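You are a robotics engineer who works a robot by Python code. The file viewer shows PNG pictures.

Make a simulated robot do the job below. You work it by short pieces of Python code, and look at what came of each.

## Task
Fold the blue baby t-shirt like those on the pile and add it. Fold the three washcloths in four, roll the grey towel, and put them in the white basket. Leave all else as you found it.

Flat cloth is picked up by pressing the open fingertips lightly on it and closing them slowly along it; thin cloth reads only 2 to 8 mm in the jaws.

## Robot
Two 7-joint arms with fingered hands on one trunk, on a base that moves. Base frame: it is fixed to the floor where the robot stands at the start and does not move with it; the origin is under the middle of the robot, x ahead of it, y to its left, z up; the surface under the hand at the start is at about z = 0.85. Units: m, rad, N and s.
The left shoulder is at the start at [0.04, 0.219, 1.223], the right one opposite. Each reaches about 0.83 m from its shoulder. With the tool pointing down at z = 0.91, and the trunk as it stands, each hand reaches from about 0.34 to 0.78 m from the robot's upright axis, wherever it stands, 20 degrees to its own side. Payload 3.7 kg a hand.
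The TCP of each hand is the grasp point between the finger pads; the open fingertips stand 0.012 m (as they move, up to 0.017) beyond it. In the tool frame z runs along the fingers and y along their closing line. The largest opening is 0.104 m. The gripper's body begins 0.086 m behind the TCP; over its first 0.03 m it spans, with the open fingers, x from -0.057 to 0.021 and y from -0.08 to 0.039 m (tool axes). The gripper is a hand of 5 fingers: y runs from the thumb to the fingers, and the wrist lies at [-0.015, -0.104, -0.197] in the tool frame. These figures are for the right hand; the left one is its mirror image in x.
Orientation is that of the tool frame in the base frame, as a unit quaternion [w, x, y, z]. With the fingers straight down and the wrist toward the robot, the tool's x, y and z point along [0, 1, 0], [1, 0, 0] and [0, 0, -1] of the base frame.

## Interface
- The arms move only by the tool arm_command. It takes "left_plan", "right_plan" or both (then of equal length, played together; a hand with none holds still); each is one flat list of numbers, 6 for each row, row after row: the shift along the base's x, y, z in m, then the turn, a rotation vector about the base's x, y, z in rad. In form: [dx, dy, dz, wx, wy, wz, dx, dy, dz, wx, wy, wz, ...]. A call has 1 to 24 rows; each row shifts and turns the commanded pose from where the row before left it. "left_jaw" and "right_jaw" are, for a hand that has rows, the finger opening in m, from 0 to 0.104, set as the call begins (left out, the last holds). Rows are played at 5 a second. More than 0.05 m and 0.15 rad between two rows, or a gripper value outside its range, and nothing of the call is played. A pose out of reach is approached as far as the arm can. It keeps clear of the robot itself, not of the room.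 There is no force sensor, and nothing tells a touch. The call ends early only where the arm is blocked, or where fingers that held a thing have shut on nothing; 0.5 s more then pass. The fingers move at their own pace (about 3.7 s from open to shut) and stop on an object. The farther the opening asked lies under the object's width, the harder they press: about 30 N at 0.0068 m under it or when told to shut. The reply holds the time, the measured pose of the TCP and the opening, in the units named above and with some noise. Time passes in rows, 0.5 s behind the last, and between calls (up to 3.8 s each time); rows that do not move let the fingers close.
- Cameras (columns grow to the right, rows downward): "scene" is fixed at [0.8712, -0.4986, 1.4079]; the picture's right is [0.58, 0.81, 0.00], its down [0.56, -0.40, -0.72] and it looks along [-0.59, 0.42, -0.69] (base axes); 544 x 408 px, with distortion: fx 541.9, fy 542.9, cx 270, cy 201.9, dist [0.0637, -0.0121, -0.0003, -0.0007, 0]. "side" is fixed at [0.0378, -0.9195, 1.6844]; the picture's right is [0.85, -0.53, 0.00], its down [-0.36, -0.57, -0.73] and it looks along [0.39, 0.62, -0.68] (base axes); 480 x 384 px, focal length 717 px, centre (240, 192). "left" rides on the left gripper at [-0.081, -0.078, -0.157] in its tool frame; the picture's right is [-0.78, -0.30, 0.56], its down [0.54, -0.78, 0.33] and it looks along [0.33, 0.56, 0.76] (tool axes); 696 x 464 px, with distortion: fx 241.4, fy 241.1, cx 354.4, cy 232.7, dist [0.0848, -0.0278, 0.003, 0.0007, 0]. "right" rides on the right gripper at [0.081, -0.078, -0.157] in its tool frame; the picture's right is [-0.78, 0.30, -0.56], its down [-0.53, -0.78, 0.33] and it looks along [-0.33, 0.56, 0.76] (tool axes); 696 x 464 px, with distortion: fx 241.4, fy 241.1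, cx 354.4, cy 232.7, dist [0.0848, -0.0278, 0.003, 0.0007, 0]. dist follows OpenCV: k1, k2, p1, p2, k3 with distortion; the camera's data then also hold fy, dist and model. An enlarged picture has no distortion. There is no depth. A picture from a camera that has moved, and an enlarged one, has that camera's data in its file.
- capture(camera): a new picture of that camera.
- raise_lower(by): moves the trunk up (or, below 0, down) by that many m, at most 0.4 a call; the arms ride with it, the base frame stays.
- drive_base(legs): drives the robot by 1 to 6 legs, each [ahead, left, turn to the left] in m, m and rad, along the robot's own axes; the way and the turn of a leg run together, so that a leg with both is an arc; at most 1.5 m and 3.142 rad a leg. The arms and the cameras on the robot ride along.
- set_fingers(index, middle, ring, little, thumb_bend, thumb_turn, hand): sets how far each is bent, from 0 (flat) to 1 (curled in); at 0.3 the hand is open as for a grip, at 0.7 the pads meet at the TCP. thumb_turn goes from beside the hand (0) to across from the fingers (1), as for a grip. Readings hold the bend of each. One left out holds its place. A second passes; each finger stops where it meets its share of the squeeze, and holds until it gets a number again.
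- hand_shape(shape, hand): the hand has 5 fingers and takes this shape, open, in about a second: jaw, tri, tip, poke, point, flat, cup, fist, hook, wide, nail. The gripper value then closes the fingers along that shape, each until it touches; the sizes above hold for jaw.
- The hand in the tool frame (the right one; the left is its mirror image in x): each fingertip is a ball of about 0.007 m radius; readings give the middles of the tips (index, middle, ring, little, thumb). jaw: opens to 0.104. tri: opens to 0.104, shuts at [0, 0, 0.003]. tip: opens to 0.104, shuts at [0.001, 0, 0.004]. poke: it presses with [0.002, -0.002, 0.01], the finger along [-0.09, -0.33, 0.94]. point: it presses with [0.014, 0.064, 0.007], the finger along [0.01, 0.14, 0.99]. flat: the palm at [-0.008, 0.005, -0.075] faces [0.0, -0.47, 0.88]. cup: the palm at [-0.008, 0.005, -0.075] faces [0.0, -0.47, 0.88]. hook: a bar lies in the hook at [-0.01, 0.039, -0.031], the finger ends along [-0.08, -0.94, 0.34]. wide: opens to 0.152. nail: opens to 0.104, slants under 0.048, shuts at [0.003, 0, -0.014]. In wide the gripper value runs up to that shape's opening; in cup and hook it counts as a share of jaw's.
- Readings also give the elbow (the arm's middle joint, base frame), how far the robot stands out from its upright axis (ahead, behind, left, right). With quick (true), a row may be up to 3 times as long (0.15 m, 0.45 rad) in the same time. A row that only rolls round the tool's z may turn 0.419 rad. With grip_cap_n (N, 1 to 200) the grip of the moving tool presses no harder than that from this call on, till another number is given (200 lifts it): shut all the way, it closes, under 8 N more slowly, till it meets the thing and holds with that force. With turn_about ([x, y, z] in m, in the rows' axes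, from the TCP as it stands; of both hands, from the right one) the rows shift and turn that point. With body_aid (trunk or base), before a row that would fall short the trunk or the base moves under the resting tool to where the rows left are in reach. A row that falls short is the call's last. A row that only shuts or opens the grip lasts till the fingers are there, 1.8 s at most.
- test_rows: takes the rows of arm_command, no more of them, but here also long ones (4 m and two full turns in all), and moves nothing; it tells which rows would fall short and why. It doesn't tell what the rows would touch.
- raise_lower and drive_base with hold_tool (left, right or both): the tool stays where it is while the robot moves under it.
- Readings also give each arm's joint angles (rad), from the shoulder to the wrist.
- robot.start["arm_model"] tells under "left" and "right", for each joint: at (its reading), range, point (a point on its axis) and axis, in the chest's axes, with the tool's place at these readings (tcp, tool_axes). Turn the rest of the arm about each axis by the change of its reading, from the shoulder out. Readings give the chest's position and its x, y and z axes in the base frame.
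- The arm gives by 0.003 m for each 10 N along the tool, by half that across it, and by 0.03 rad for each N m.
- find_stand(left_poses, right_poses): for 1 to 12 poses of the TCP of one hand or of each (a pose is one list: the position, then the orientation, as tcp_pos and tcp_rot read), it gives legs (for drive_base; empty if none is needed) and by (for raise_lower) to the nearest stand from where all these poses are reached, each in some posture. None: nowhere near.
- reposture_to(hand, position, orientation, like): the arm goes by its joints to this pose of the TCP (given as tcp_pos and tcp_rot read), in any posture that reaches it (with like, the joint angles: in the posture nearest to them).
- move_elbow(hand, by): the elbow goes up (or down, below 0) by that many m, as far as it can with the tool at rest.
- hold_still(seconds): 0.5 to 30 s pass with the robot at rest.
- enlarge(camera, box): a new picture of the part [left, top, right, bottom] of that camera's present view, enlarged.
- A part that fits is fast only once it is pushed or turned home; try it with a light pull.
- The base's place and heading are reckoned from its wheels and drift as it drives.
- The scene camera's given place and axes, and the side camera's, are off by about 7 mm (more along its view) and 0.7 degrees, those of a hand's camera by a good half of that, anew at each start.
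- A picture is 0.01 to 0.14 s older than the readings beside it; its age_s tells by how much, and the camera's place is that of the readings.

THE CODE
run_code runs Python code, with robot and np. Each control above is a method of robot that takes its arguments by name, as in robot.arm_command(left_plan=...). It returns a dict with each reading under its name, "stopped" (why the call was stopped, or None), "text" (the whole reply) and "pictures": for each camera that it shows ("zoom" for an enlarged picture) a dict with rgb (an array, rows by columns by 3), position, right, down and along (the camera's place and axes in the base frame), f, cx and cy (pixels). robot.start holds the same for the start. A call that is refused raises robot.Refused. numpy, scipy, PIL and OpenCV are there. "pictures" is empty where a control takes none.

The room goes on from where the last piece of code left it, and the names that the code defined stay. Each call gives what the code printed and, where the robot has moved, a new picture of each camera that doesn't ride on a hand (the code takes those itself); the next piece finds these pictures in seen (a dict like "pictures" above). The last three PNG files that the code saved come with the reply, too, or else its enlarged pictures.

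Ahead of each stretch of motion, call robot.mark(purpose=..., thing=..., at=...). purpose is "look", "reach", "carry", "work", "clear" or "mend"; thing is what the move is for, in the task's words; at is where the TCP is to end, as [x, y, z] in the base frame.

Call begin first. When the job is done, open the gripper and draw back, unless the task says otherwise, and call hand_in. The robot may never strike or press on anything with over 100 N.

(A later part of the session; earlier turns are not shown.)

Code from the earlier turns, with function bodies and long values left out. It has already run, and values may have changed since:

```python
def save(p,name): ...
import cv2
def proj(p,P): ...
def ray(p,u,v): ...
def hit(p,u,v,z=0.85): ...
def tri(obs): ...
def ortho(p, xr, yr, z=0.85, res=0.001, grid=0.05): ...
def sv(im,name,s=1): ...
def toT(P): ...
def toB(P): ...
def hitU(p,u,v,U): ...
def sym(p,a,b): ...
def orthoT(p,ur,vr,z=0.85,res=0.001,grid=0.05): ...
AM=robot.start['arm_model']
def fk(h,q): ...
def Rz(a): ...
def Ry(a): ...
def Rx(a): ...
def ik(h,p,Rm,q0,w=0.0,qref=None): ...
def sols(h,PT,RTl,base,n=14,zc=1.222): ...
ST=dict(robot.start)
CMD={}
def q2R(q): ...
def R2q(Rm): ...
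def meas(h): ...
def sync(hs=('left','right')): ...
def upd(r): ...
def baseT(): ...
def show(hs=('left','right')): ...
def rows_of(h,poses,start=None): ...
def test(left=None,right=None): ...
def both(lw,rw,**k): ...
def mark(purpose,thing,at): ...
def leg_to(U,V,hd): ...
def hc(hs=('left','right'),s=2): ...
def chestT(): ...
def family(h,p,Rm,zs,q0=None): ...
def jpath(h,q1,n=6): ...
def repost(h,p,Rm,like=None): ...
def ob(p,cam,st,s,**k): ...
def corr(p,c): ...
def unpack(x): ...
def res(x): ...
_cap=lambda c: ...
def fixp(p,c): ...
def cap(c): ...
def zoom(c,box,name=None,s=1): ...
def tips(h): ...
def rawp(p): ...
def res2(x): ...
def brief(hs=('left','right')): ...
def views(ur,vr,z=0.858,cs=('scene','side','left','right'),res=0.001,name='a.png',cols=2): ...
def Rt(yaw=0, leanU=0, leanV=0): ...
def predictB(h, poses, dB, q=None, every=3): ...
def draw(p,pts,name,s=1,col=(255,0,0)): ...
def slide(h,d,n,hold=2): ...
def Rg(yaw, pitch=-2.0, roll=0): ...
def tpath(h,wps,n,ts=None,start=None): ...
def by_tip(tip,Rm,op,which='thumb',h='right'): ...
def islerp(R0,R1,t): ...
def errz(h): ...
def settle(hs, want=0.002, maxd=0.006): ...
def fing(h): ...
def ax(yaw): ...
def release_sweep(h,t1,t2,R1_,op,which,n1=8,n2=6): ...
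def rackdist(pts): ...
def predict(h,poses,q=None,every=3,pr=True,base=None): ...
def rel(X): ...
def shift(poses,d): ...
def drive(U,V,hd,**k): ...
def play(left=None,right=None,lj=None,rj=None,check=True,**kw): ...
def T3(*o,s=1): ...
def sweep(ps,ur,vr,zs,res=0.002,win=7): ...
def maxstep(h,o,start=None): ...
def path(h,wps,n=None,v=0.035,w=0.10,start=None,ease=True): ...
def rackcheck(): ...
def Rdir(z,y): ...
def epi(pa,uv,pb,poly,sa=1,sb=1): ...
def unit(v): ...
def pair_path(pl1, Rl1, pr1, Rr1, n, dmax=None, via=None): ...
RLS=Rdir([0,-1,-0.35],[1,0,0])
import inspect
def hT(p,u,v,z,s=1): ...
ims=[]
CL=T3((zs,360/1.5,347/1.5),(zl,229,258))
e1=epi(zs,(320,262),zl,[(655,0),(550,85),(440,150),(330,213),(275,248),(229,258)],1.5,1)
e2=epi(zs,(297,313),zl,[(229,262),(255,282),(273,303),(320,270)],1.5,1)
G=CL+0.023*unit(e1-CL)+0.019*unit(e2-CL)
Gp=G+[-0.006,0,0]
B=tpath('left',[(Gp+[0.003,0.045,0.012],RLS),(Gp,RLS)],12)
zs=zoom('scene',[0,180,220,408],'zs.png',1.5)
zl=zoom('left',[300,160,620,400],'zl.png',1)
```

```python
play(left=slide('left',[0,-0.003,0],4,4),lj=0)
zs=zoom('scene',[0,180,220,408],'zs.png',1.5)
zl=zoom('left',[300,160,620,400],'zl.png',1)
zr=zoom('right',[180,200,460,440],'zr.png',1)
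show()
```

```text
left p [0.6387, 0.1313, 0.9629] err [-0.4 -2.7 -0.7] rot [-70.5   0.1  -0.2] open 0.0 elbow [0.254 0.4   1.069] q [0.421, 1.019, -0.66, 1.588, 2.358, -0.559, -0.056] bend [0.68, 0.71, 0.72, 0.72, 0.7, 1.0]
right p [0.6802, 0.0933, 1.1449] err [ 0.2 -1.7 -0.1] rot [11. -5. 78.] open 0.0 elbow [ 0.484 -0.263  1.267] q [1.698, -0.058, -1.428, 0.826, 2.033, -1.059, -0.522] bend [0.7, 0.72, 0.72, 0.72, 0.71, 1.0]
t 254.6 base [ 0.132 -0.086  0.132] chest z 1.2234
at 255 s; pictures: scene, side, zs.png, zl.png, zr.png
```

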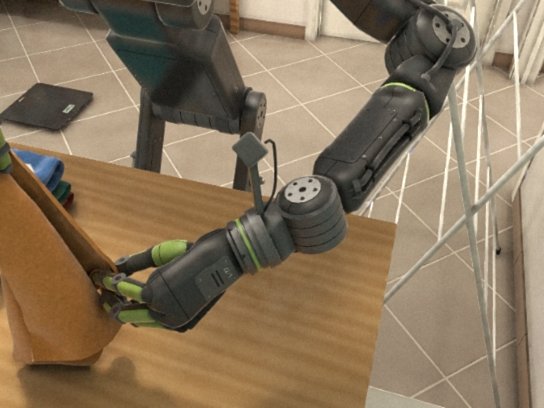

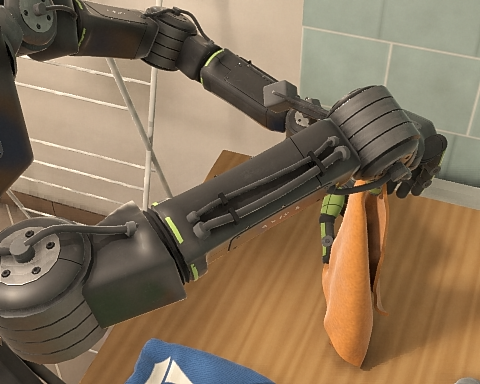

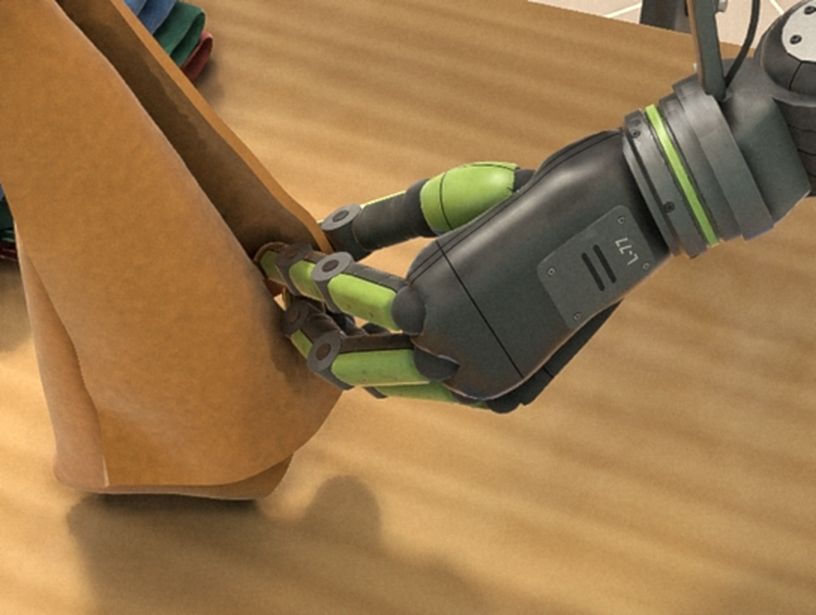

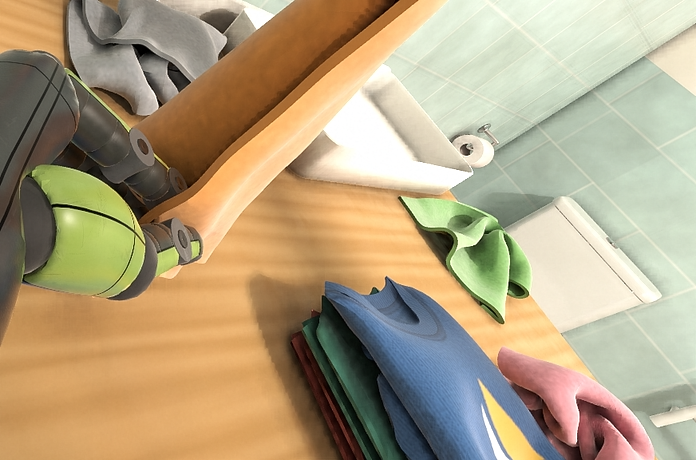

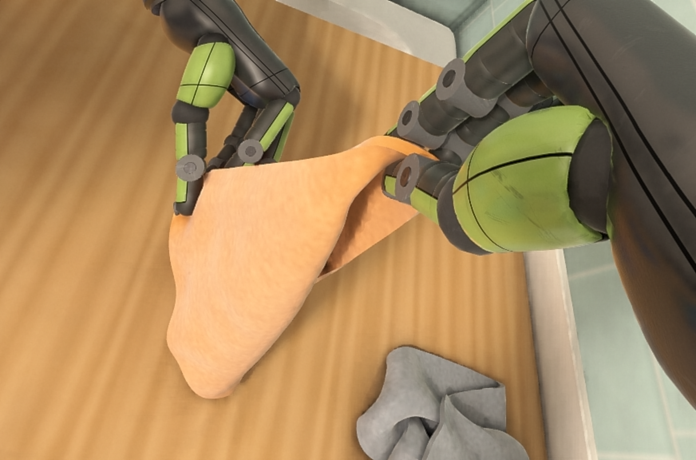

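```python
def armpts(h,poses,q=None,base=None):
    o,Rc=chestT() if base is None else (np.array([base[0],base[1],1.222]),Rz(base[2]))
    q=np.array(ST[h+'_joint angles']) if q is None else q;out=[]
    for p,Rm in poses:
        q,e=ik(h,Rc.T@(p-o),Rc.T@Rm,q,w=0.003);out.append(fk(h,q)[2]@Rc.T+o)
    return np.array(out),q
def boxdist(P,lo,hi):
    d=np.maximum(np.maximum(np.array(lo)-P,P-np.array(hi)),0);return np.linalg.norm(d,axis=-1)
PILE=([0.44,-0.20,0.85],[0.625,-0.045,0.928])
def forearm_clear(h,poses,q=None,base=None):
    A,q=armpts(h,poses,q,base);seg=np.concatenate([A[:,3]*(1-t)+A[:,5]*t for t in np.linspace(0,1,8)])
    print(h,'forearm axis to pile %.3f'%boxdist(seg,*PILE).min(),'to board %.3f'%boxdist(seg,[0.36,-0.625,0.8],[1.0,0.40,0.853]).min())
    return q
V0=0.195;HW=0.094
def pr(U,z,pitch,roll=13,V0_=None,hw=None):
    v=V0 if V0_ is None else V0_;w=HW if hw is None else hw
    return ([U,v+w,z],Rg(0,pitch,-roll)),([U,v-w,z],Rg(0,pitch,roll))
(a,b)=pr(0.60,1.105,-10)
B=pair_path(a[0],a[1],b[0],b[1],22,dmax=0.008)
ql=predict('left',B['left'],every=4);qr=predict('right',B['right'],every=4)
print(test(**B),maxstep('right',B['right'],None),maxstep('left',B['left'],None))
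W=[pr(0.62,1.04,-12),pr(0.72,0.97,-15),pr(0.66,0.94,-30),pr(0.60,0.885,-40)]
L=tpath('left',[w[0] for w in W],30,start=B['left'][-1]);R_=tpath('right',[w[1] for w in W],30,start=B['right'][-1])
predict('left',L,q=ql,every=0);predict('right',R_,q=qr,every=0);forearm_clear('left',L,ql);forearm_clear('right',R_,qr)
```

```text
0 [0.638 0.138 0.965] elb [0.256 0.408 1.071] q [ 0.43  1.03 -0.67  1.59  2.35 -0.55 -0.04] e 0.0000
4 [0.632 0.164 0.979] elb [0.246 0.428 1.107] q [ 0.48  1.16 -0.71  1.67  2.26 -0.52  0.04] e 0.0000
8 [0.622 0.204 1.006] elb [0.229 0.447 1.158] q [ 0.59  1.34 -0.77  1.78  2.04 -0.52  0.22] e 0.0000
12 [0.613 0.244 1.043] elb [0.21  0.456 1.196] q [ 0.7   1.47 -0.76  1.89  1.75 -0.62  0.43] e 0.0000
16 [0.605 0.273 1.078] elb [0.199 0.458 1.214] q [ 0.79  1.53 -0.71  1.96  1.54 -0.78  0.54] e 0.0000
20 [0.601 0.287 1.102] elb [0.198 0.458 1.218] q [ 0.84  1.54 -0.66  2.    1.43 -0.91  0.57] e 0.0000
21 [0.6   0.289 1.105] elb [0.198 0.458 1.218] q [ 0.85  1.54 -0.66  2.01  1.42 -0.93  0.57] e 0.0000
left rack 0.059 worst err 0.0000 lowest elbow over board 9.00 end elb [0.198 0.458 1.218] q [ 0.85  1.54 -0.66  2.01  1.42 -0.93  0.57]
0 [0.679 0.094 1.145] elb [ 0.487 -0.262  1.267] q [ 1.7  -0.04 -1.44  0.86  2.02 -1.04 -0.49] e 0.0000
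4 [0.669 0.089 1.145] elb [ 0.486 -0.296  1.281] q [ 1.75  0.07 -1.54  1.11  1.91 -0.87 -0.13] e 0.0000
8 [0.652 0.085 1.14 ] elb [ 0.476 -0.318  1.32 ] q [ 1.89  0.13 -1.73  1.39  1.62 -0.69  0.55] e 0.0000
12 [0.632 0.086 1.129] elb [ 0.467 -0.307  1.346] q [ 1.98  0.1  -1.82  1.59  1.23 -0.81  1.31] e 0.0000
16 [0.613 0.092 1.116] elb [ 0.463 -0.274  1.354] q [ 2.01 -0.01 -1.83  1.65  1.11 -1.05  1.75] e 0.0000
20 [0.602 0.1   1.106] elb [ 0.459 -0.244  1.354] q [ 2.02 -0.1  -1.83  1.63  1.11 -1.2   1.96] e 0.0000
21 [0.6   0.101 1.105] elb [ 0.458 -0.24   1.354] q [ 2.02 -0.11 -1.83  1.62  1.12 -1.22  1.98] e 0.0000
right rack 0.431 worst err 0.0000 lowest elbow over board 1.27 end elb [ 0.458 -0.24   1.354] q [ 2.02 -0.11 -1.83  1.62  1.12 -1.22  1.98]
every row is in reach 0.5876652649842086 0.44673182325854077
left rack 0.007 worst err 0.0001 lowest elbow over board 9.00 end elb [0.116 0.389 1.032] q [-0.37  0.9   0.02  1.84  0.22 -0.02  0.81]
right rack 0.432 worst err 0.0000 lowest elbow over board 1.16 end elb [ 0.456 -0.167  1.16 ] q [ 1.4  -0.37 -2.35  1.45  0.16 -1.56  2.5 ]
left forearm axis to pile 0.397 to board 0.109
right forearm axis to pile 0.091 to board 0.110
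at 255 s; pictures: scene, side
```

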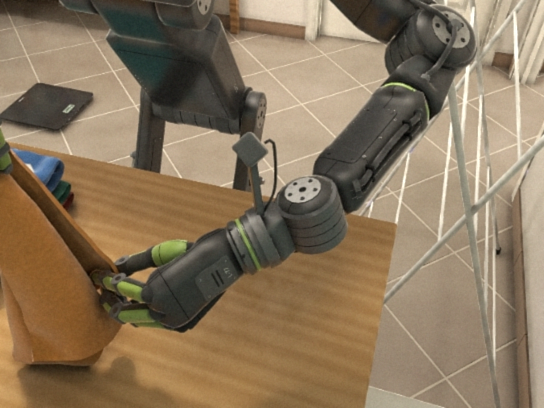

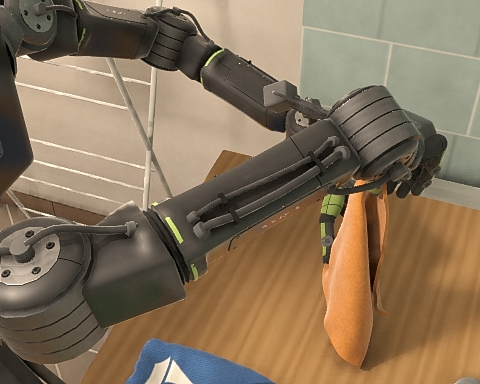

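```python
def trial(U0,V0_,roll,q0=None,yaw=0,pf=-40):
    global V0
    V0=V0_
    a,b=pr(U0+0.02,1.105,-12,roll)
    B=pair_path(a[0],a[1],b[0],b[1],22,dmax=0.008)
    ql=predict('left',B['left'],q=q0,every=0);qr=predict('right',B['right'],every=0)
    W=[pr(U0+0.04,1.04,-14,roll),pr(U0+0.125,0.97,-20,roll),pr(U0+0.07,0.94,-30,roll),pr(U0+0.02,0.885,pf,roll)]
    L=tpath('left',[w[0] for w in W],30,start=B['left'][-1]);R_=tpath('right',[w[1] for w in W],30,start=B['right'][-1])
    predict('left',L,q=ql,every=0);predict('right',R_,q=qr,every=0);forearm_clear('left',L,ql);forearm_clear('right',R_,qr);print()
trial(0.64,0.18,11)
trial(0.66,0.185,11)
```

```text
left rack 0.091 worst err 0.0000 lowest elbow over board 9.00 end elb [0.262 0.444 1.186] q [ 1.07  1.3  -0.82  1.87  1.25 -1.03  0.58]
right rack 0.479 worst err 0.0000 lowest elbow over board 1.27 end elb [ 0.464 -0.245  1.344] q [ 1.98 -0.1  -1.88  1.47  1.1  -1.14  1.83]
left rack 0.057 worst err 0.0000 lowest elbow over board 1.11 end elb [0.173 0.38  1.013] q [-0.08  0.87 -0.19  1.72  0.11 -0.12  0.88]
right rack 0.480 worst err 0.0000 lowest elbow over board 1.16 end elb [ 0.463 -0.181  1.164] q [ 1.41 -0.32 -2.36  1.31  0.17 -1.4   2.46]
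left forearm axis to pile 0.373 to board 0.111
right forearm axis to pile 0.080 to board 0.111

left rack 0.098 worst err 0.0000 lowest elbow over board 9.00 end elb [0.279 0.438 1.183] q [ 1.12  1.25 -0.85  1.78  1.25 -1.03  0.54]
right rack 0.493 worst err 0.0000 lowest elbow over board 1.27 end elb [ 0.463 -0.236  1.34 ] q [ 1.97 -0.13 -1.91  1.37  1.13 -1.09  1.78]
left rack 0.073 worst err 0.0000 lowest elbow over board 1.11 end elb [0.192 0.38  1.014] q [ 0.02  0.87 -0.25  1.65  0.23 -0.11  0.77]
right rack 0.494 worst err 0.0000 lowest elbow over board 1.16 end elb [ 0.461 -0.178  1.162] q [ 1.41 -0.34 -2.36  1.22  0.17 -1.32  2.45]
left forearm axis to pile 0.378 to board 0.111
right forearm axis to pile 0.083 to board 0.111
at 255 s; pictures: none, as the robot has not moved
```

```python
print('now'); F=family('left',*CMD['left'],[1.05,1.02,0.99,0.96,0.94])
for q0 in F[1:]:
    trial(0.63,0.185,11,q0=q0)
```

```text
now
1.05 q [ 0.36  0.96 -0.53  1.58  2.22 -0.61  0.03] elb [0.252 0.396 1.05 ] e 0.0000
1.02 q [ 0.27  0.85 -0.33  1.58  2.01 -0.73  0.15] elb [0.245 0.374 1.02 ] e 0.0000
0.99 q [ 0.22  0.71 -0.15  1.58  1.82 -0.87  0.22] elb [0.243 0.345 0.99 ] e 0.0000
0.96 q [ 0.21  0.53  0.05  1.58  1.62 -1.06  0.25] elb [0.247 0.303 0.96 ] e 0.0000
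0.94 q [ 0.24  0.36  0.23  1.58  1.45 -1.25  0.24] elb [0.259 0.256 0.94 ] e 0.0000
left rack 0.091 worst err 0.0000 lowest elbow over board 9.00 end elb [0.26  0.439 1.157] q [ 0.79  1.25 -0.46  1.89  1.21 -1.13  0.53]
right rack 0.468 worst err 0.0000 lowest elbow over board 1.27 end elb [ 0.462 -0.241  1.345] q [ 1.99 -0.11 -1.88  1.49  1.1  -1.16  1.86]
left rack 0.052 worst err 0.0000 lowest elbow over board 1.08 end elb [0.161 0.375 1.008] q [-0.14  0.84 -0.12  1.74  0.42 -0.12  0.54]
right rack 0.469 worst err 0.0000 lowest elbow over board 1.17 end elb [ 0.461 -0.175  1.165] q [ 1.42 -0.35 -2.37  1.33  0.19 -1.42  2.47]
left forearm axis to pile 0.378 to board 0.111
right forearm axis to pile 0.084 to board 0.111

left rack 0.101 worst err 0.0000 lowest elbow over board 9.00 end elb [0.268 0.43  1.133] q [ 0.69  1.16 -0.3   1.89  1.16 -1.22  0.49]
right rack 0.468 worst err 0.0000 lowest elbow over board 1.27 end elb [ 0.462 -0.241  1.345] q [ 1.99 -0.11 -1.88  1.49  1.1  -1.16  1.86]
left rack 0.058 worst err 0.0000 lowest elbow over board 1.06 end elb [0.159 0.37  1.003] q [-0.14  0.82 -0.09  1.74  0.59 -0.13  0.35]
right rack 0.469 worst err 0.0000 lowest elbow over board 1.17 end elb [ 0.461 -0.175  1.165] q [ 1.42 -0.35 -2.37  1.33  0.19 -1.42  2.47]
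left forearm axis to pile 0.378 to board 0.111
right forearm axis to pile 0.084 to board 0.111

left rack 0.123 worst err 0.0000 lowest elbow over board 9.00 end elb [0.284 0.411 1.098] q [ 0.63  1.02 -0.13  1.89  1.08 -1.36  0.43]
right rack 0.468 worst err 0.0000 lowest elbow over board 1.27 end elb [ 0.462 -0.241  1.345] q [ 1.99 -0.11 -1.88  1.49  1.1  -1.16  1.86]
left rack 0.068 worst err 0.0000 lowest elbow over board 1.03 end elb [0.157 0.361 0.993] q [-0.14  0.77 -0.04  1.74  0.8  -0.17  0.09]
right rack 0.469 worst err 0.0000 lowest elbow over board 1.17 end elb [ 0.461 -0.175  1.165] q [ 1.42 -0.35 -2.37  1.33  0.19 -1.42  2.47]
left forearm axis to pile 0.378 to board 0.111
right forearm axis to pile 0.084 to board 0.111

left rack 0.151 worst err 0.0000 lowest elbow over board 1.06 end elb [0.305 0.382 1.064] q [ 0.61  0.86  0.02  1.89  0.98 -1.51  0.33]
right rack 0.468 worst err 0.0000 lowest elbow over board 1.27 end elb [ 0.462 -0.241  1.345] q [ 1.99 -0.11 -1.88  1.49  1.1  -1.16  1.86]
left rack 0.094 worst err 0.0000 lowest elbow over board 1.00 end elb [0.154 0.337 0.973] q [-0.14  0.67  0.05  1.74  1.04 -0.26 -0.23]
right rack 0.469 worst err 0.0000 lowest elbow over board 1.17 end elb [ 0.461 -0.175  1.165] q [ 1.42 -0.35 -2.37  1.33  0.19 -1.42  2.47]
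left forearm axis to pile 0.378 to board 0.111
right forearm axis to pile 0.084 to board 0.111
at 255 s; pictures: none, as the robot has not moved
```

```python
def base_q(h,b,n=6):
    o,Rc=chestT();b0=np.array([o[0],o[1],np.degrees(np.arctan2(Rc[1,0],Rc[0,0]))]);q=np.array(ST[h+'_joint angles'])
    for t in np.linspace(0,1,n+1)[1:]:
        q=predict(h,[CMD[h]],q=q,pr=False,base=b0*(1-t)+np.array(b)*t)
    return q
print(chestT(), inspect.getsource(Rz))
def trial(U0,V0_,roll,base,pf=-40,ql0=None):
    global V0
    V0=V0_;print('---',U0,V0_,base)
    a,b=pr(U0+0.02,1.105,-12,roll)
    B=pair_path(a[0],a[1],b[0],b[1],22,dmax=0.008)
    ql=predict('left',B['left'],q=base_q('left',base),every=0,base=base);qr=predict('right',B['right'],q=base_q('right',base),every=0,base=base)
    W=[pr(U0+0.04,1.04,-14,roll),pr(U0+0.125,0.97,-20,roll),pr(U0+0.07,0.94,-30,roll),pr(U0+0.02,0.885,pf,roll)]
    L=tpath('left',[w[0] for w in W],30,start=B['left'][-1]);R_=tpath('right',[w[1] for w in W],30,start=B['right'][-1])
    predict('left',L,q=ql,every=0,base=base);predict('right',R_,q=qr,every=0,base=base);forearm_clear('right',R_,qr,base)
o,Rc=chestT()
for b in [(o[0],o[1]-0.06,0),(o[0]+0.04,o[1]-0.07,0),(o[0]+0.02,o[1]-0.09,10),(o[0]+0.03,o[1]-0.03,-12)]:
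    trial(0.63,0.185,11,b)
```

```text
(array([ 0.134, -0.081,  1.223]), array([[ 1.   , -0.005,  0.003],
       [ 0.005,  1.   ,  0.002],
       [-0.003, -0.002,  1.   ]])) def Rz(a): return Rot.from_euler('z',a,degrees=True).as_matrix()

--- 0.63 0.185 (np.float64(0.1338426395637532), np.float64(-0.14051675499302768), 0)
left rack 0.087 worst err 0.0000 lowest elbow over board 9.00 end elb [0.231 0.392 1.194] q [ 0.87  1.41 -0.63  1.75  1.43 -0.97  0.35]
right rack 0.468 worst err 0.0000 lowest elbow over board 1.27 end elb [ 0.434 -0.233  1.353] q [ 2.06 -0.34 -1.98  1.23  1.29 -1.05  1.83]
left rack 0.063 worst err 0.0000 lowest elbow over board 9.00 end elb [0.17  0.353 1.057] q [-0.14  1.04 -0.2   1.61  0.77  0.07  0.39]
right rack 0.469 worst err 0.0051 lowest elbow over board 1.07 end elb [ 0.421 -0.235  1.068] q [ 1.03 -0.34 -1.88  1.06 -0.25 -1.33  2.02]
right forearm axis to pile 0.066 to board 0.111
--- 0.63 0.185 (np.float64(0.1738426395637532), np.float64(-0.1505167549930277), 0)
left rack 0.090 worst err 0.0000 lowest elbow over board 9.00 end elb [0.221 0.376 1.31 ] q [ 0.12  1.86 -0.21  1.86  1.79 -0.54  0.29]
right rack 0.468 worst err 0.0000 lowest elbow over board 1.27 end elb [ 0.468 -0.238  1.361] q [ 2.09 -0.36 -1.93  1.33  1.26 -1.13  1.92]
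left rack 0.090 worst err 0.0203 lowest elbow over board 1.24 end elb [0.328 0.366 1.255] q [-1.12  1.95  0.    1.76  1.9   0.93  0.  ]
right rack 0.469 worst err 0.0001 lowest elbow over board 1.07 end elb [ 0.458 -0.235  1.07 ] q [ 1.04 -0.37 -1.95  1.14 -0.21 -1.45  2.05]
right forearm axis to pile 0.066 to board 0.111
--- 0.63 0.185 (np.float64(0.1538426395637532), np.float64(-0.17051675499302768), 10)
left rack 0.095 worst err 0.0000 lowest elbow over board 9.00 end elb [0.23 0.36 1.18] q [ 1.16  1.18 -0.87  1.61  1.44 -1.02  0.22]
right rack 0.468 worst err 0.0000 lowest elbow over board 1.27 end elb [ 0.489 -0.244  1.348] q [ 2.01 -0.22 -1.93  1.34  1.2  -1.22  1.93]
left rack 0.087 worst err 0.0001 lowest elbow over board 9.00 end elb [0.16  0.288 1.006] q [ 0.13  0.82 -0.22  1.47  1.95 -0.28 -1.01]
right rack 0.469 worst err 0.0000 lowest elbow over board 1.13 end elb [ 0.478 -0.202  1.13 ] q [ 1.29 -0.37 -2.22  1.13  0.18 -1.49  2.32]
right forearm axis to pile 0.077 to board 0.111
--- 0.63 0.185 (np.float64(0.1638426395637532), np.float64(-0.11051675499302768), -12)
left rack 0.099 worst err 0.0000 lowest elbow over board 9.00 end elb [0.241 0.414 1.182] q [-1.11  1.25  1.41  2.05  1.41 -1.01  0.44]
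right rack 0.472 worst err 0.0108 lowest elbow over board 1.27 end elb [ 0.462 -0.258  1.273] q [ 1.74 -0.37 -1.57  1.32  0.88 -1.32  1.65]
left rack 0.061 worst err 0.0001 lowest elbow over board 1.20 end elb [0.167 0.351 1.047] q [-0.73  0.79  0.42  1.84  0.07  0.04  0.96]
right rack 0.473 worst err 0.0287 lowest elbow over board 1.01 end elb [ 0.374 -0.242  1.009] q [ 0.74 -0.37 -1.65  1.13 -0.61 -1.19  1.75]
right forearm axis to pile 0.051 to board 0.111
at 255 s; pictures: none, as the robot has not moved
```

```python
def trial(U0,V0_,roll,q0=None,pf=-40,p0=-22):
    global V0
    V0=V0_;print('---',U0,V0_)
    a,b=pr(U0+0.02,1.105,p0,roll)
    B=pair_path(a[0],a[1],b[0],b[1],22,dmax=0.008)
    ql=predict('left',B['left'],q=q0,every=0);qr=predict('right',B['right'],every=0)
    W=[pr(U0+0.04,1.04,p0,roll),pr(U0+0.125,0.97,p0-3,roll),pr(U0+0.07,0.94,-33,roll),pr(U0+0.02,0.885,pf,roll)]
    L=tpath('left',[w[0] for w in W],30,start=B['left'][-1]);R_=tpath('right',[w[1] for w in W],30,start=B['right'][-1])
    predict('left',L,q=ql,every=0);predict('right',R_,q=qr,every=0);forearm_clear('left',L,ql);forearm_clear('right',R_,qr);print()
    return ql
F=family('left',*CMD['left'],[1.0,0.96,0.94,0.93])
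for q0 in F[2:]:
    ql=trial(0.645,0.18,10,q0=q0)
print(AM['left']['range'])
```

```text
1.0 q [ 0.23  0.76 -0.21  1.58  1.88 -0.82  0.2 ] elb [0.243 0.356 1.   ] e 0.0000
0.96 q [ 0.21  0.53  0.05  1.58  1.62 -1.06  0.25] elb [0.247 0.303 0.96 ] e 0.0000
0.94 q [ 0.24  0.36  0.23  1.58  1.45 -1.25  0.24] elb [0.259 0.256 0.94 ] e 0.0000
0.93 q [ 0.31  0.16  0.44  1.58  1.25 -1.48  0.19] elb [0.284 0.198 0.931] e 0.0000
--- 0.645 0.18
left rack 0.152 worst err 0.0000 lowest elbow over board 9.00 end elb [0.293 0.369 1.038] q [ 0.5   0.8   0.1   1.96  0.88 -1.35  0.29]
right rack 0.465 worst err 0.0000 lowest elbow over board 1.27 end elb [ 0.477 -0.249  1.308] q [ 1.85 -0.08 -1.8   1.55  0.79 -1.31  1.89]
left rack 0.113 worst err 0.0000 lowest elbow over board 0.99 end elb [0.168 0.324 0.963] q [-0.08  0.62  0.04  1.72  0.95 -0.3  -0.21]
right rack 0.466 worst err 0.0000 lowest elbow over board 1.14 end elb [ 0.464 -0.199  1.14 ] q [ 1.33 -0.26 -2.23  1.29  0.06 -1.4   2.33]
left forearm axis to pile 0.370 to board 0.111
right forearm axis to pile 0.078 to board 0.112

--- 0.645 0.18
left rack 0.186 worst err 0.0000 lowest elbow over board 0.96 end elb [0.323 0.318 1.007] q [ 0.54  0.58  0.23  1.96  0.76 -1.53  0.12]
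right rack 0.465 worst err 0.0000 lowest elbow over board 1.27 end elb [ 0.477 -0.249  1.308] q [ 1.85 -0.08 -1.8   1.55  0.79 -1.31  1.89]
left rack 0.181 worst err 0.0000 lowest elbow over board 0.96 end elb [0.177 0.263 0.929] q [-0.04  0.38  0.25  1.72  1.07 -0.51 -0.55]
right rack 0.466 worst err 0.0000 lowest elbow over board 1.14 end elb [ 0.464 -0.199  1.14 ] q [ 1.33 -0.26 -2.23  1.29  0.06 -1.4   2.33]
left forearm axis to pile 0.337 to board 0.099
right forearm axis to pile 0.078 to board 0.112

[[-1.15192, 2.96706], [-0.40143, 2.56563], [-2.56563, 2.56563], [0.03491, 2.51327], [-2.86234, 2.86234], [-2.00713, 2.00713], [-3.00197, 3.00197]]
at 255 s; pictures: none, as the robot has not moved
```

```python
F=family('left',*CMD['left'],[0.96,0.935])
trial(0.645,0.195,10,q0=F[1])
mark('work','orange washcloth',[0.665,0.289,1.105])
r=upd(robot.move_elbow(hand='left',by=-0.134)); show()
a,b=pr(0.665,1.105,-22,10)
B=pair_path(a[0],a[1],b[0],b[1],20,dmax=0.008)
ql=predict('left',B['left'],every=0);forearm_clear('left',B['left'])
```

```text
0.96 q [ 0.21  0.53  0.05  1.58  1.62 -1.06  0.25] elb [0.247 0.303 0.96 ] e 0.0000
0.935 q [ 0.26  0.29  0.3   1.58  1.38 -1.33  0.23] elb [0.266 0.236 0.935] e 0.0000
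--- 0.645 0.195
left rack 0.161 worst err 0.0000 lowest elbow over board 9.00 end elb [0.299 0.358 1.028] q [ 0.5   0.74  0.17  1.93  0.87 -1.4   0.2 ]
right rack 0.456 worst err 0.0000 lowest elbow over board 1.27 end elb [ 0.473 -0.233  1.309] q [ 1.86 -0.13 -1.81  1.49  0.81 -1.3   1.89]
left rack 0.133 worst err 0.0000 lowest elbow over board 0.98 end elb [0.17  0.306 0.951] q [-0.07  0.54  0.15  1.69  1.13 -0.39 -0.46]
right rack 0.458 worst err 0.0000 lowest elbow over board 1.14 end elb [ 0.458 -0.183  1.141] q [ 1.33 -0.32 -2.25  1.23  0.1  -1.38  2.33]
left forearm axis to pile 0.371 to board 0.108
right forearm axis to pile 0.089 to board 0.112

left p [0.6387, 0.1307, 0.9629] err [-0.3 -3.3 -0.7] rot [-70.5   0.1   0.1] open 0.0 elbow [0.26  0.24  0.938] q [0.246, 0.318, 0.269, 1.59, 1.414, -1.297, 0.239] bend [0.68, 0.71, 0.72, 0.72, 0.7, 1.0]
right p [0.6805, 0.0924, 1.1449] err [ 0.5 -2.6 -0.1] rot [11.  -5.1 78.1] open 0.0 elbow [ 0.484 -0.261  1.267] q [1.698, -0.059, -1.428, 0.824, 2.033, -1.059, -0.522] bend [0.7, 0.72, 0.72, 0.72, 0.71, 1.0]
t 256.4 base [ 0.132 -0.086  0.132] chest z 1.2234
left rack 0.156 worst err 0.0000 lowest elbow over board 9.00 end elb [0.294 0.364 1.033] q [ 0.49  0.77  0.16  1.93  0.89 -1.37  0.22]
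left forearm axis to pile 0.332 to board 0.110
at 257 s; pictures: scene, side
```

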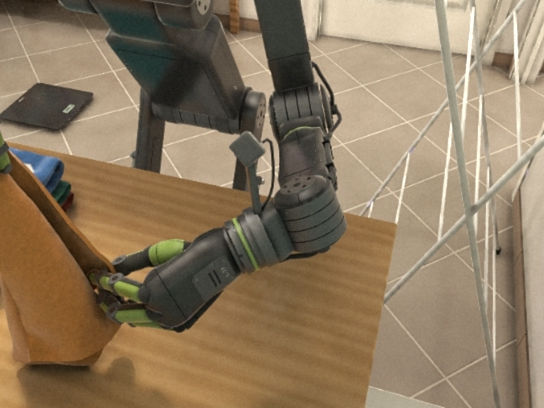

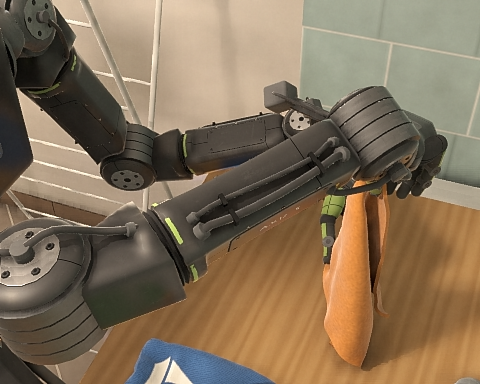

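```python
play(**B)
show()
zs=zoom('scene',[0,100,320,408],'zs.png',1.3)
l=cap('left'); sv(l['rgb'],'l.png')
r=cap('right'); sv(r['rgb'],'r.png')
```

```text
left p [0.6651, 0.287, 1.1048] err [ 0.1 -2.  -0.2] rot [ -9.8 -22.   -1.9] open 0.0 elbow [0.29  0.363 1.036] q [0.487, 0.785, 0.148, 1.936, 0.897, -1.361, 0.23] bend [0.68, 0.71, 0.72, 0.72, 0.7, 1.0]
right p [0.6645, 0.0982, 1.1052] err [-0.5 -2.8  0.2] rot [  9.8 -22.    1.8] open 0.0 elbow [ 0.473 -0.241  1.302] q [1.838, -0.129, -1.778, 1.497, 0.782, -1.328, 1.871] bend [0.7, 0.72, 0.72, 0.72, 0.72, 1.0]
t 261.5 base [ 0.132 -0.086  0.132] chest z 1.2226
at 262 s; pictures: scene, side, zs.png, l.png, r.png
```

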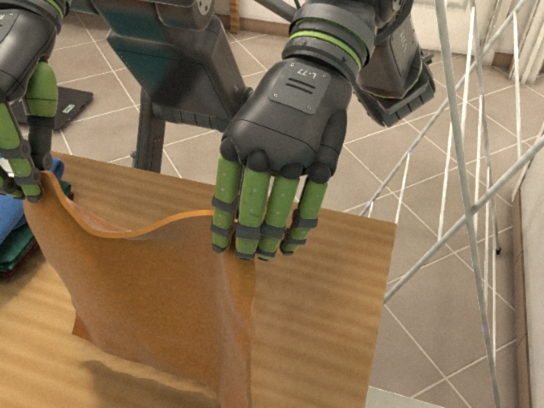

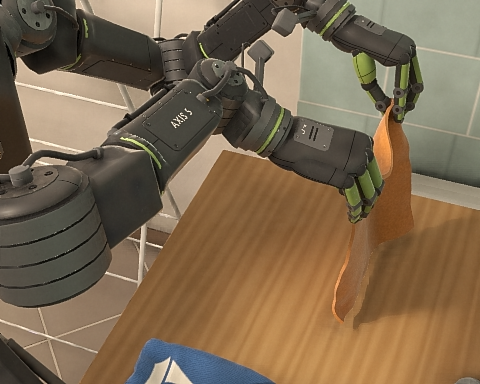

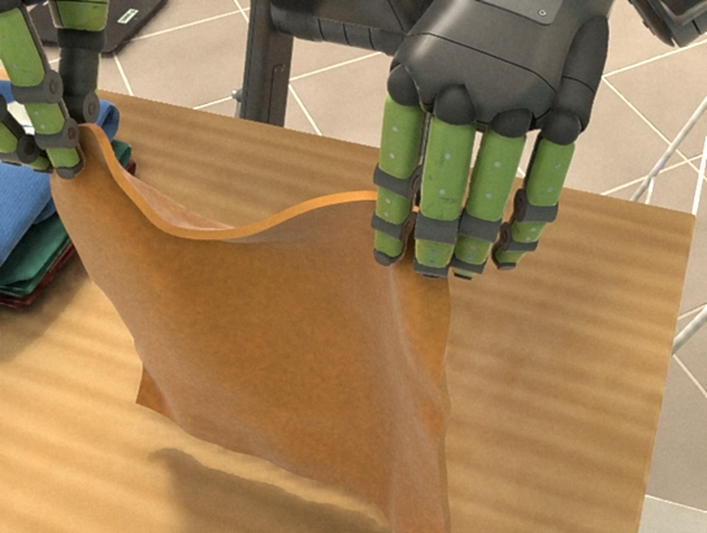

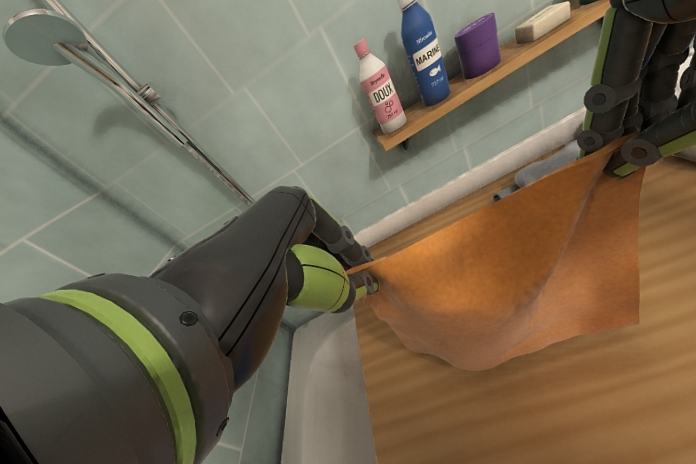

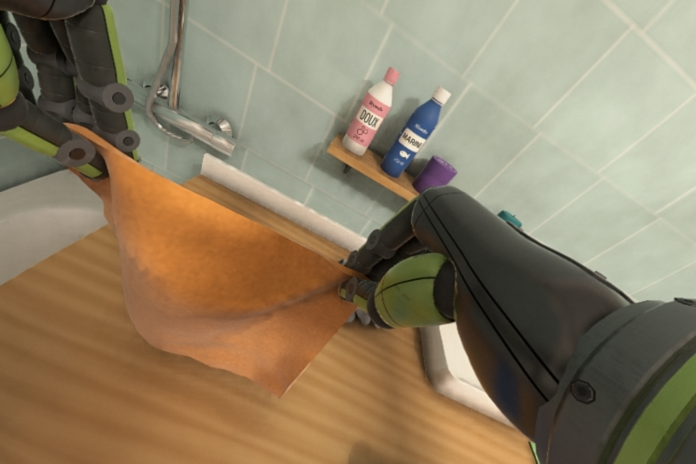

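```python
HW=0.0995
a,b=pr(0.665,1.085,-22,10)
play(**both([a],[b],n=7))
upd(robot.hold_still(seconds=1.5))
zs=zoom('scene',[0,120,340,408],'zs.png',1.3)
zd=zoom('side',[270,80,480,350],'zd.png',1.5)
l=cap('left'); r=cap('right'); sv(np.vstack([l['rgb'],r['rgb']]),'lr.png')
```

```text
at 266 s; pictures: scene, side, zs.png, zd.png, lr.png
```

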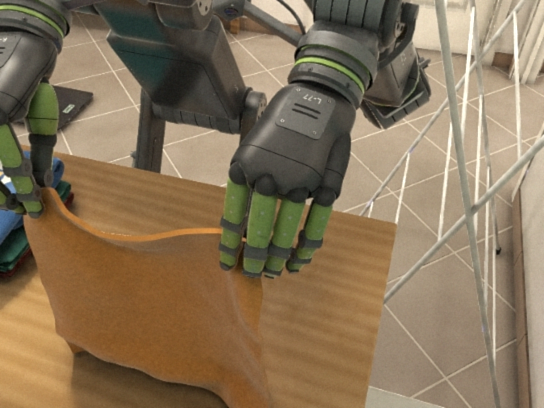

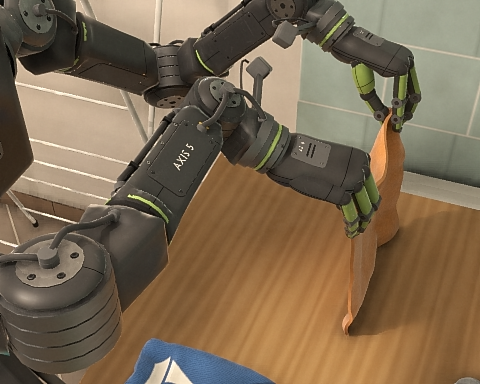

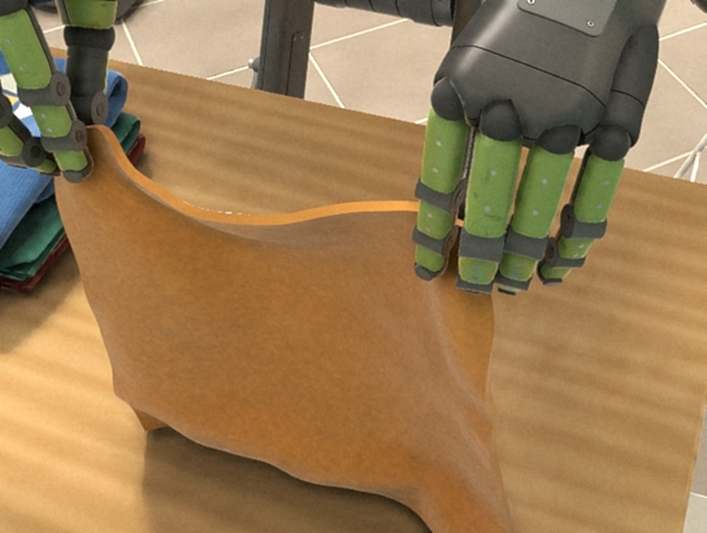

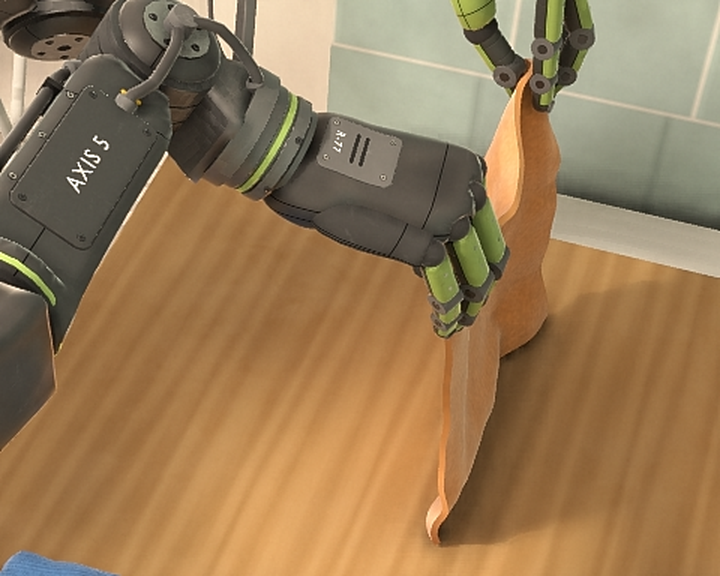

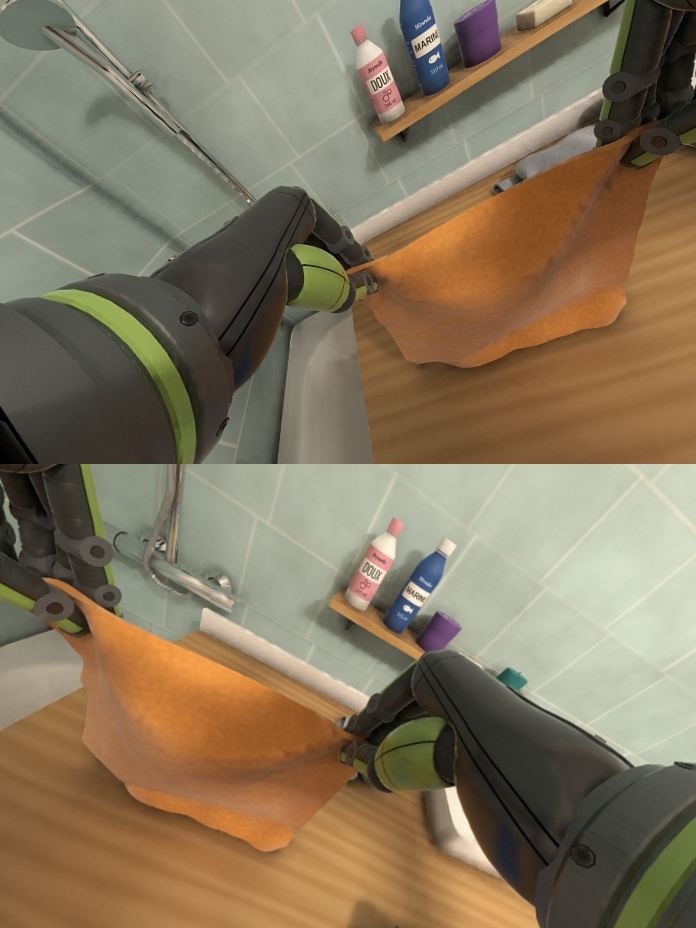

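```python
HW=0.101
W=[pr(0.635,1.112,-20,10),pr(0.60,1.115,-18,10),pr(0.605,1.10,-18,10),pr(0.635,1.083,-19,10),pr(0.69,1.045,-21,10),pr(0.745,0.995,-24,10)]
B=dict(left=tpath('left',[w[0] for w in W],24,ts=[1,2.2,3,4,5.2,6.6]),right=tpath('right',[w[1] for w in W],24,ts=[1,2.2,3,4,5.2,6.6]))
predict('left',B['left'],every=0);predict('right',B['right'],every=0);forearm_clear('right',B['right'])
mark('work','orange washcloth',W[-1][1][0])
play(**B);show()
P=views((0.55,0.85),(0.0,0.40),cs=('scene','side','left','right'),res=0.0008)
l=P['left'];r=P['right']; sv(np.vstack([l['rgb'],r['rgb']]),'lr.png')
```

```text
left rack 0.127 worst err 0.0000 lowest elbow over board 1.00 end elb [0.308 0.323 1.   ] q [ 0.48  0.61  0.04  1.58  0.79 -1.02 -0.02]
right rack 0.413 worst err 0.0000 lowest elbow over board 1.19 end elb [ 0.481 -0.228  1.185] q [ 1.46 -0.15 -1.75  1.15  0.42 -1.12  1.74]
right forearm axis to pile 0.214 to board 0.275
left p [0.7445, 0.2938, 0.9946] err [-0.5 -2.2 -0.4] rot [-10.  -23.9  -2.1] open 0.0 elbow [0.303 0.323 1.004] q [0.475, 0.625, 0.028, 1.581, 0.806, -1.007, -0.01] bend [0.68, 0.71, 0.72, 0.72, 0.7, 1.0]
right p [0.7443, 0.0914, 0.9952] err [-0.7 -2.6  0.2] rot [  9.8 -24.    2. ] open 0.0 elbow [ 0.477 -0.236  1.164] q [1.382, -0.14, -1.634, 1.162, 0.332, -1.164, 1.655] bend [0.7, 0.72, 0.72, 0.72, 0.72, 1.0]
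t 271.8 base [ 0.132 -0.086  0.132] chest z 1.2227
at 272 s; pictures: scene, side, a.png, lr.png
```

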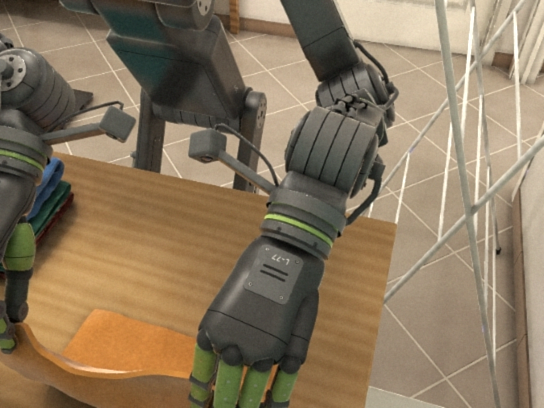

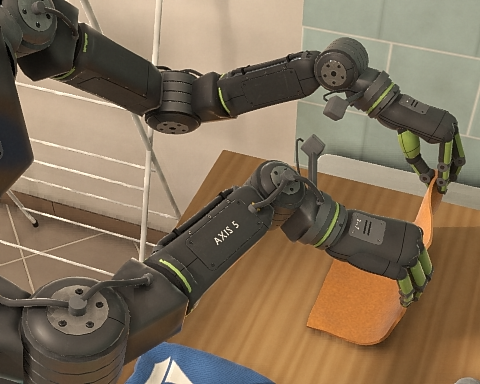

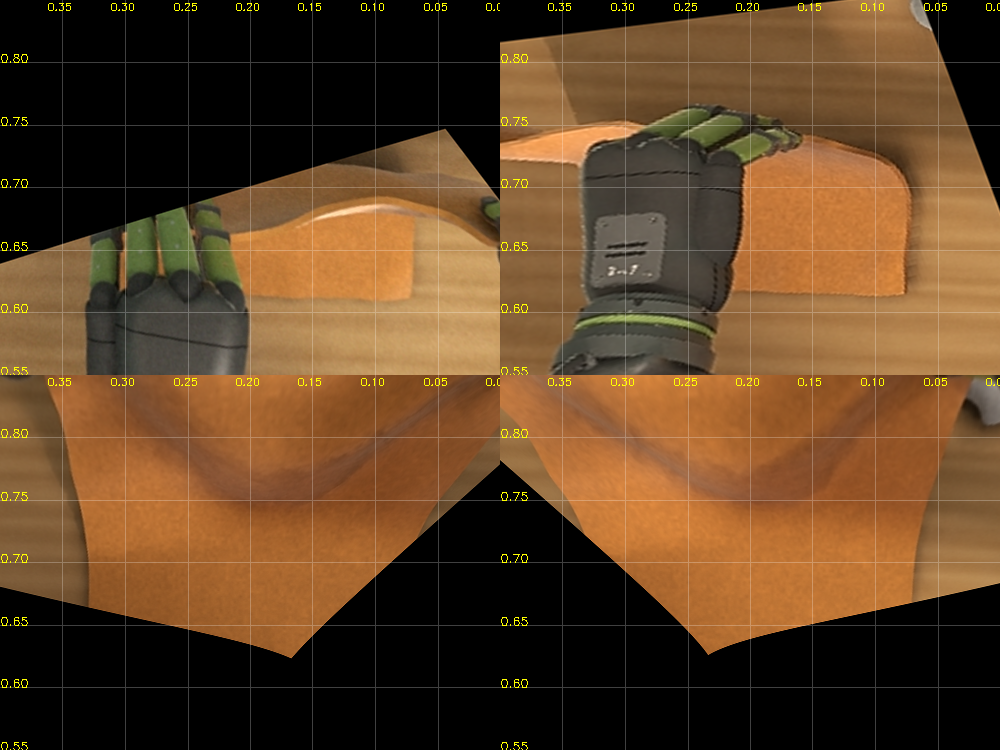

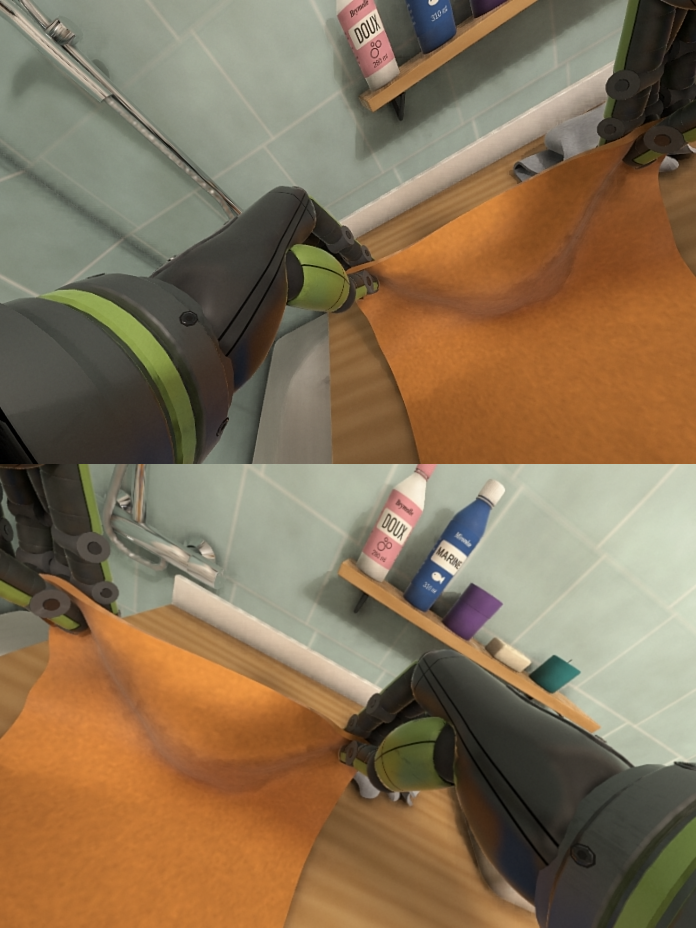

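```python
def pr2(U,z,pitch,roll=10,v=0.2,w=0.104):
    return (np.array([U,v+w,z]),Rg(0,pitch,-roll)),(np.array([U+0.009,v-w+0.003,z+0.001]),Rg(0,pitch,roll))
W=[pr2(0.748,0.962,-27,v=0.198,w=0.103),pr2(0.715,0.945,-32),pr2(0.672,0.917,-37,w=0.105),pr2(0.637,0.882,-40,w=0.106)]
B=dict(left=tpath('left',[w[0] for w in W],18),right=tpath('right',[w[1] for w in W],18))
predict('left',B['left'],every=0);predict('right',B['right'],every=0);forearm_clear('right',B['right']);forearm_clear('left',B['left'])
print(test(**B))
```

```text
left rack 0.107 worst err 0.0000 lowest elbow over board 1.00 end elb [0.142 0.324 0.964] q [-0.18  0.61  0.19  1.73  1.28 -0.34 -0.54]
right rack 0.483 worst err 0.0000 lowest elbow over board 1.08 end elb [ 0.445 -0.223  1.075] q [ 1.1  -0.17 -1.94  1.3  -0.23 -1.43  2.06]
right forearm axis to pile 0.069 to board 0.110
left forearm axis to pile 0.390 to board 0.109
every row is in reach
at 272 s; pictures: scene, side
```

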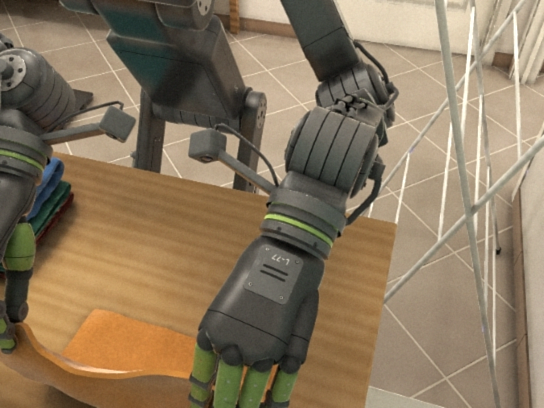

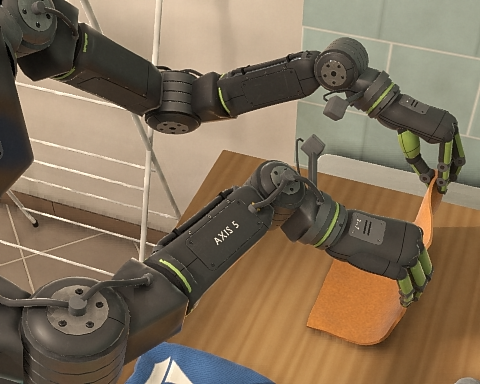

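```python
def pr2(U,z,pitch,rl=10,rr=4,v=0.2,w=0.104,pr_=None):
    return (np.array([U,v+w,z]),Rg(0,pitch,-rl)),(np.array([U+0.009,v-w+0.003,z+0.001]),Rg(0,pitch if pr_ is None else pr_,rr))
W=[pr2(0.748,0.962,-26,rr=8,v=0.198,w=0.103),pr2(0.715,0.945,-30,rr=6),pr2(0.672,0.917,-34,w=0.105),pr2(0.637,0.882,-37,w=0.106,pr_=-36)]
B=dict(left=tpath('left',[w[0] for w in W],18),right=tpath('right',[w[1] for w in W],18))
predict('left',B['left'],every=0);predict('right',B['right'],every=0);forearm_clear('right',B['right'])
mark('work','orange washcloth',W[-1][1][0])
play(**B);show()
P=views((0.55,0.85),(0.0,0.40),cs=('scene','side','left','right'),res=0.0008,z=0.862)
l=P['left'];r=P['right']; sv(np.vstack([l['rgb'],r['rgb']]),'lr.png')
```

```text
left rack 0.113 worst err 0.0000 lowest elbow over board 1.00 end elb [0.147 0.32  0.96 ] q [-0.16  0.59  0.21  1.74  1.15 -0.43 -0.42]
right rack 0.467 worst err 0.0000 lowest elbow over board 1.09 end elb [ 0.445 -0.205  1.087] q [ 1.13 -0.23 -1.93  1.26 -0.08 -1.48  1.97]
right forearm axis to pile 0.090 to board 0.127
left p [0.6369, 0.3037, 0.8824] err [-0.1 -2.3  0.4] rot [ -9.5 -36.8  -2.9] open 0.0 elbow [0.147 0.31  0.958] q [-0.155, 0.564, 0.227, 1.745, 1.14, -0.452, -0.431] bend [0.67, 0.71, 0.72, 0.72, 0.7, 1.0]
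right p [0.6457, 0.0943, 0.8834] err [-0.3 -2.7  0.4] rot [  3.7 -36.1   1.3] open 0.0 elbow [ 0.41  -0.224  1.029] q [0.894, -0.182, -1.627, 1.26, -0.382, -1.421, 1.716] bend [0.7, 0.72, 0.72, 0.72, 0.71, 1.0]
t 276.4 base [ 0.132 -0.086  0.132] chest z 1.2231
at 276 s; pictures: scene, side, a.png, lr.png
```

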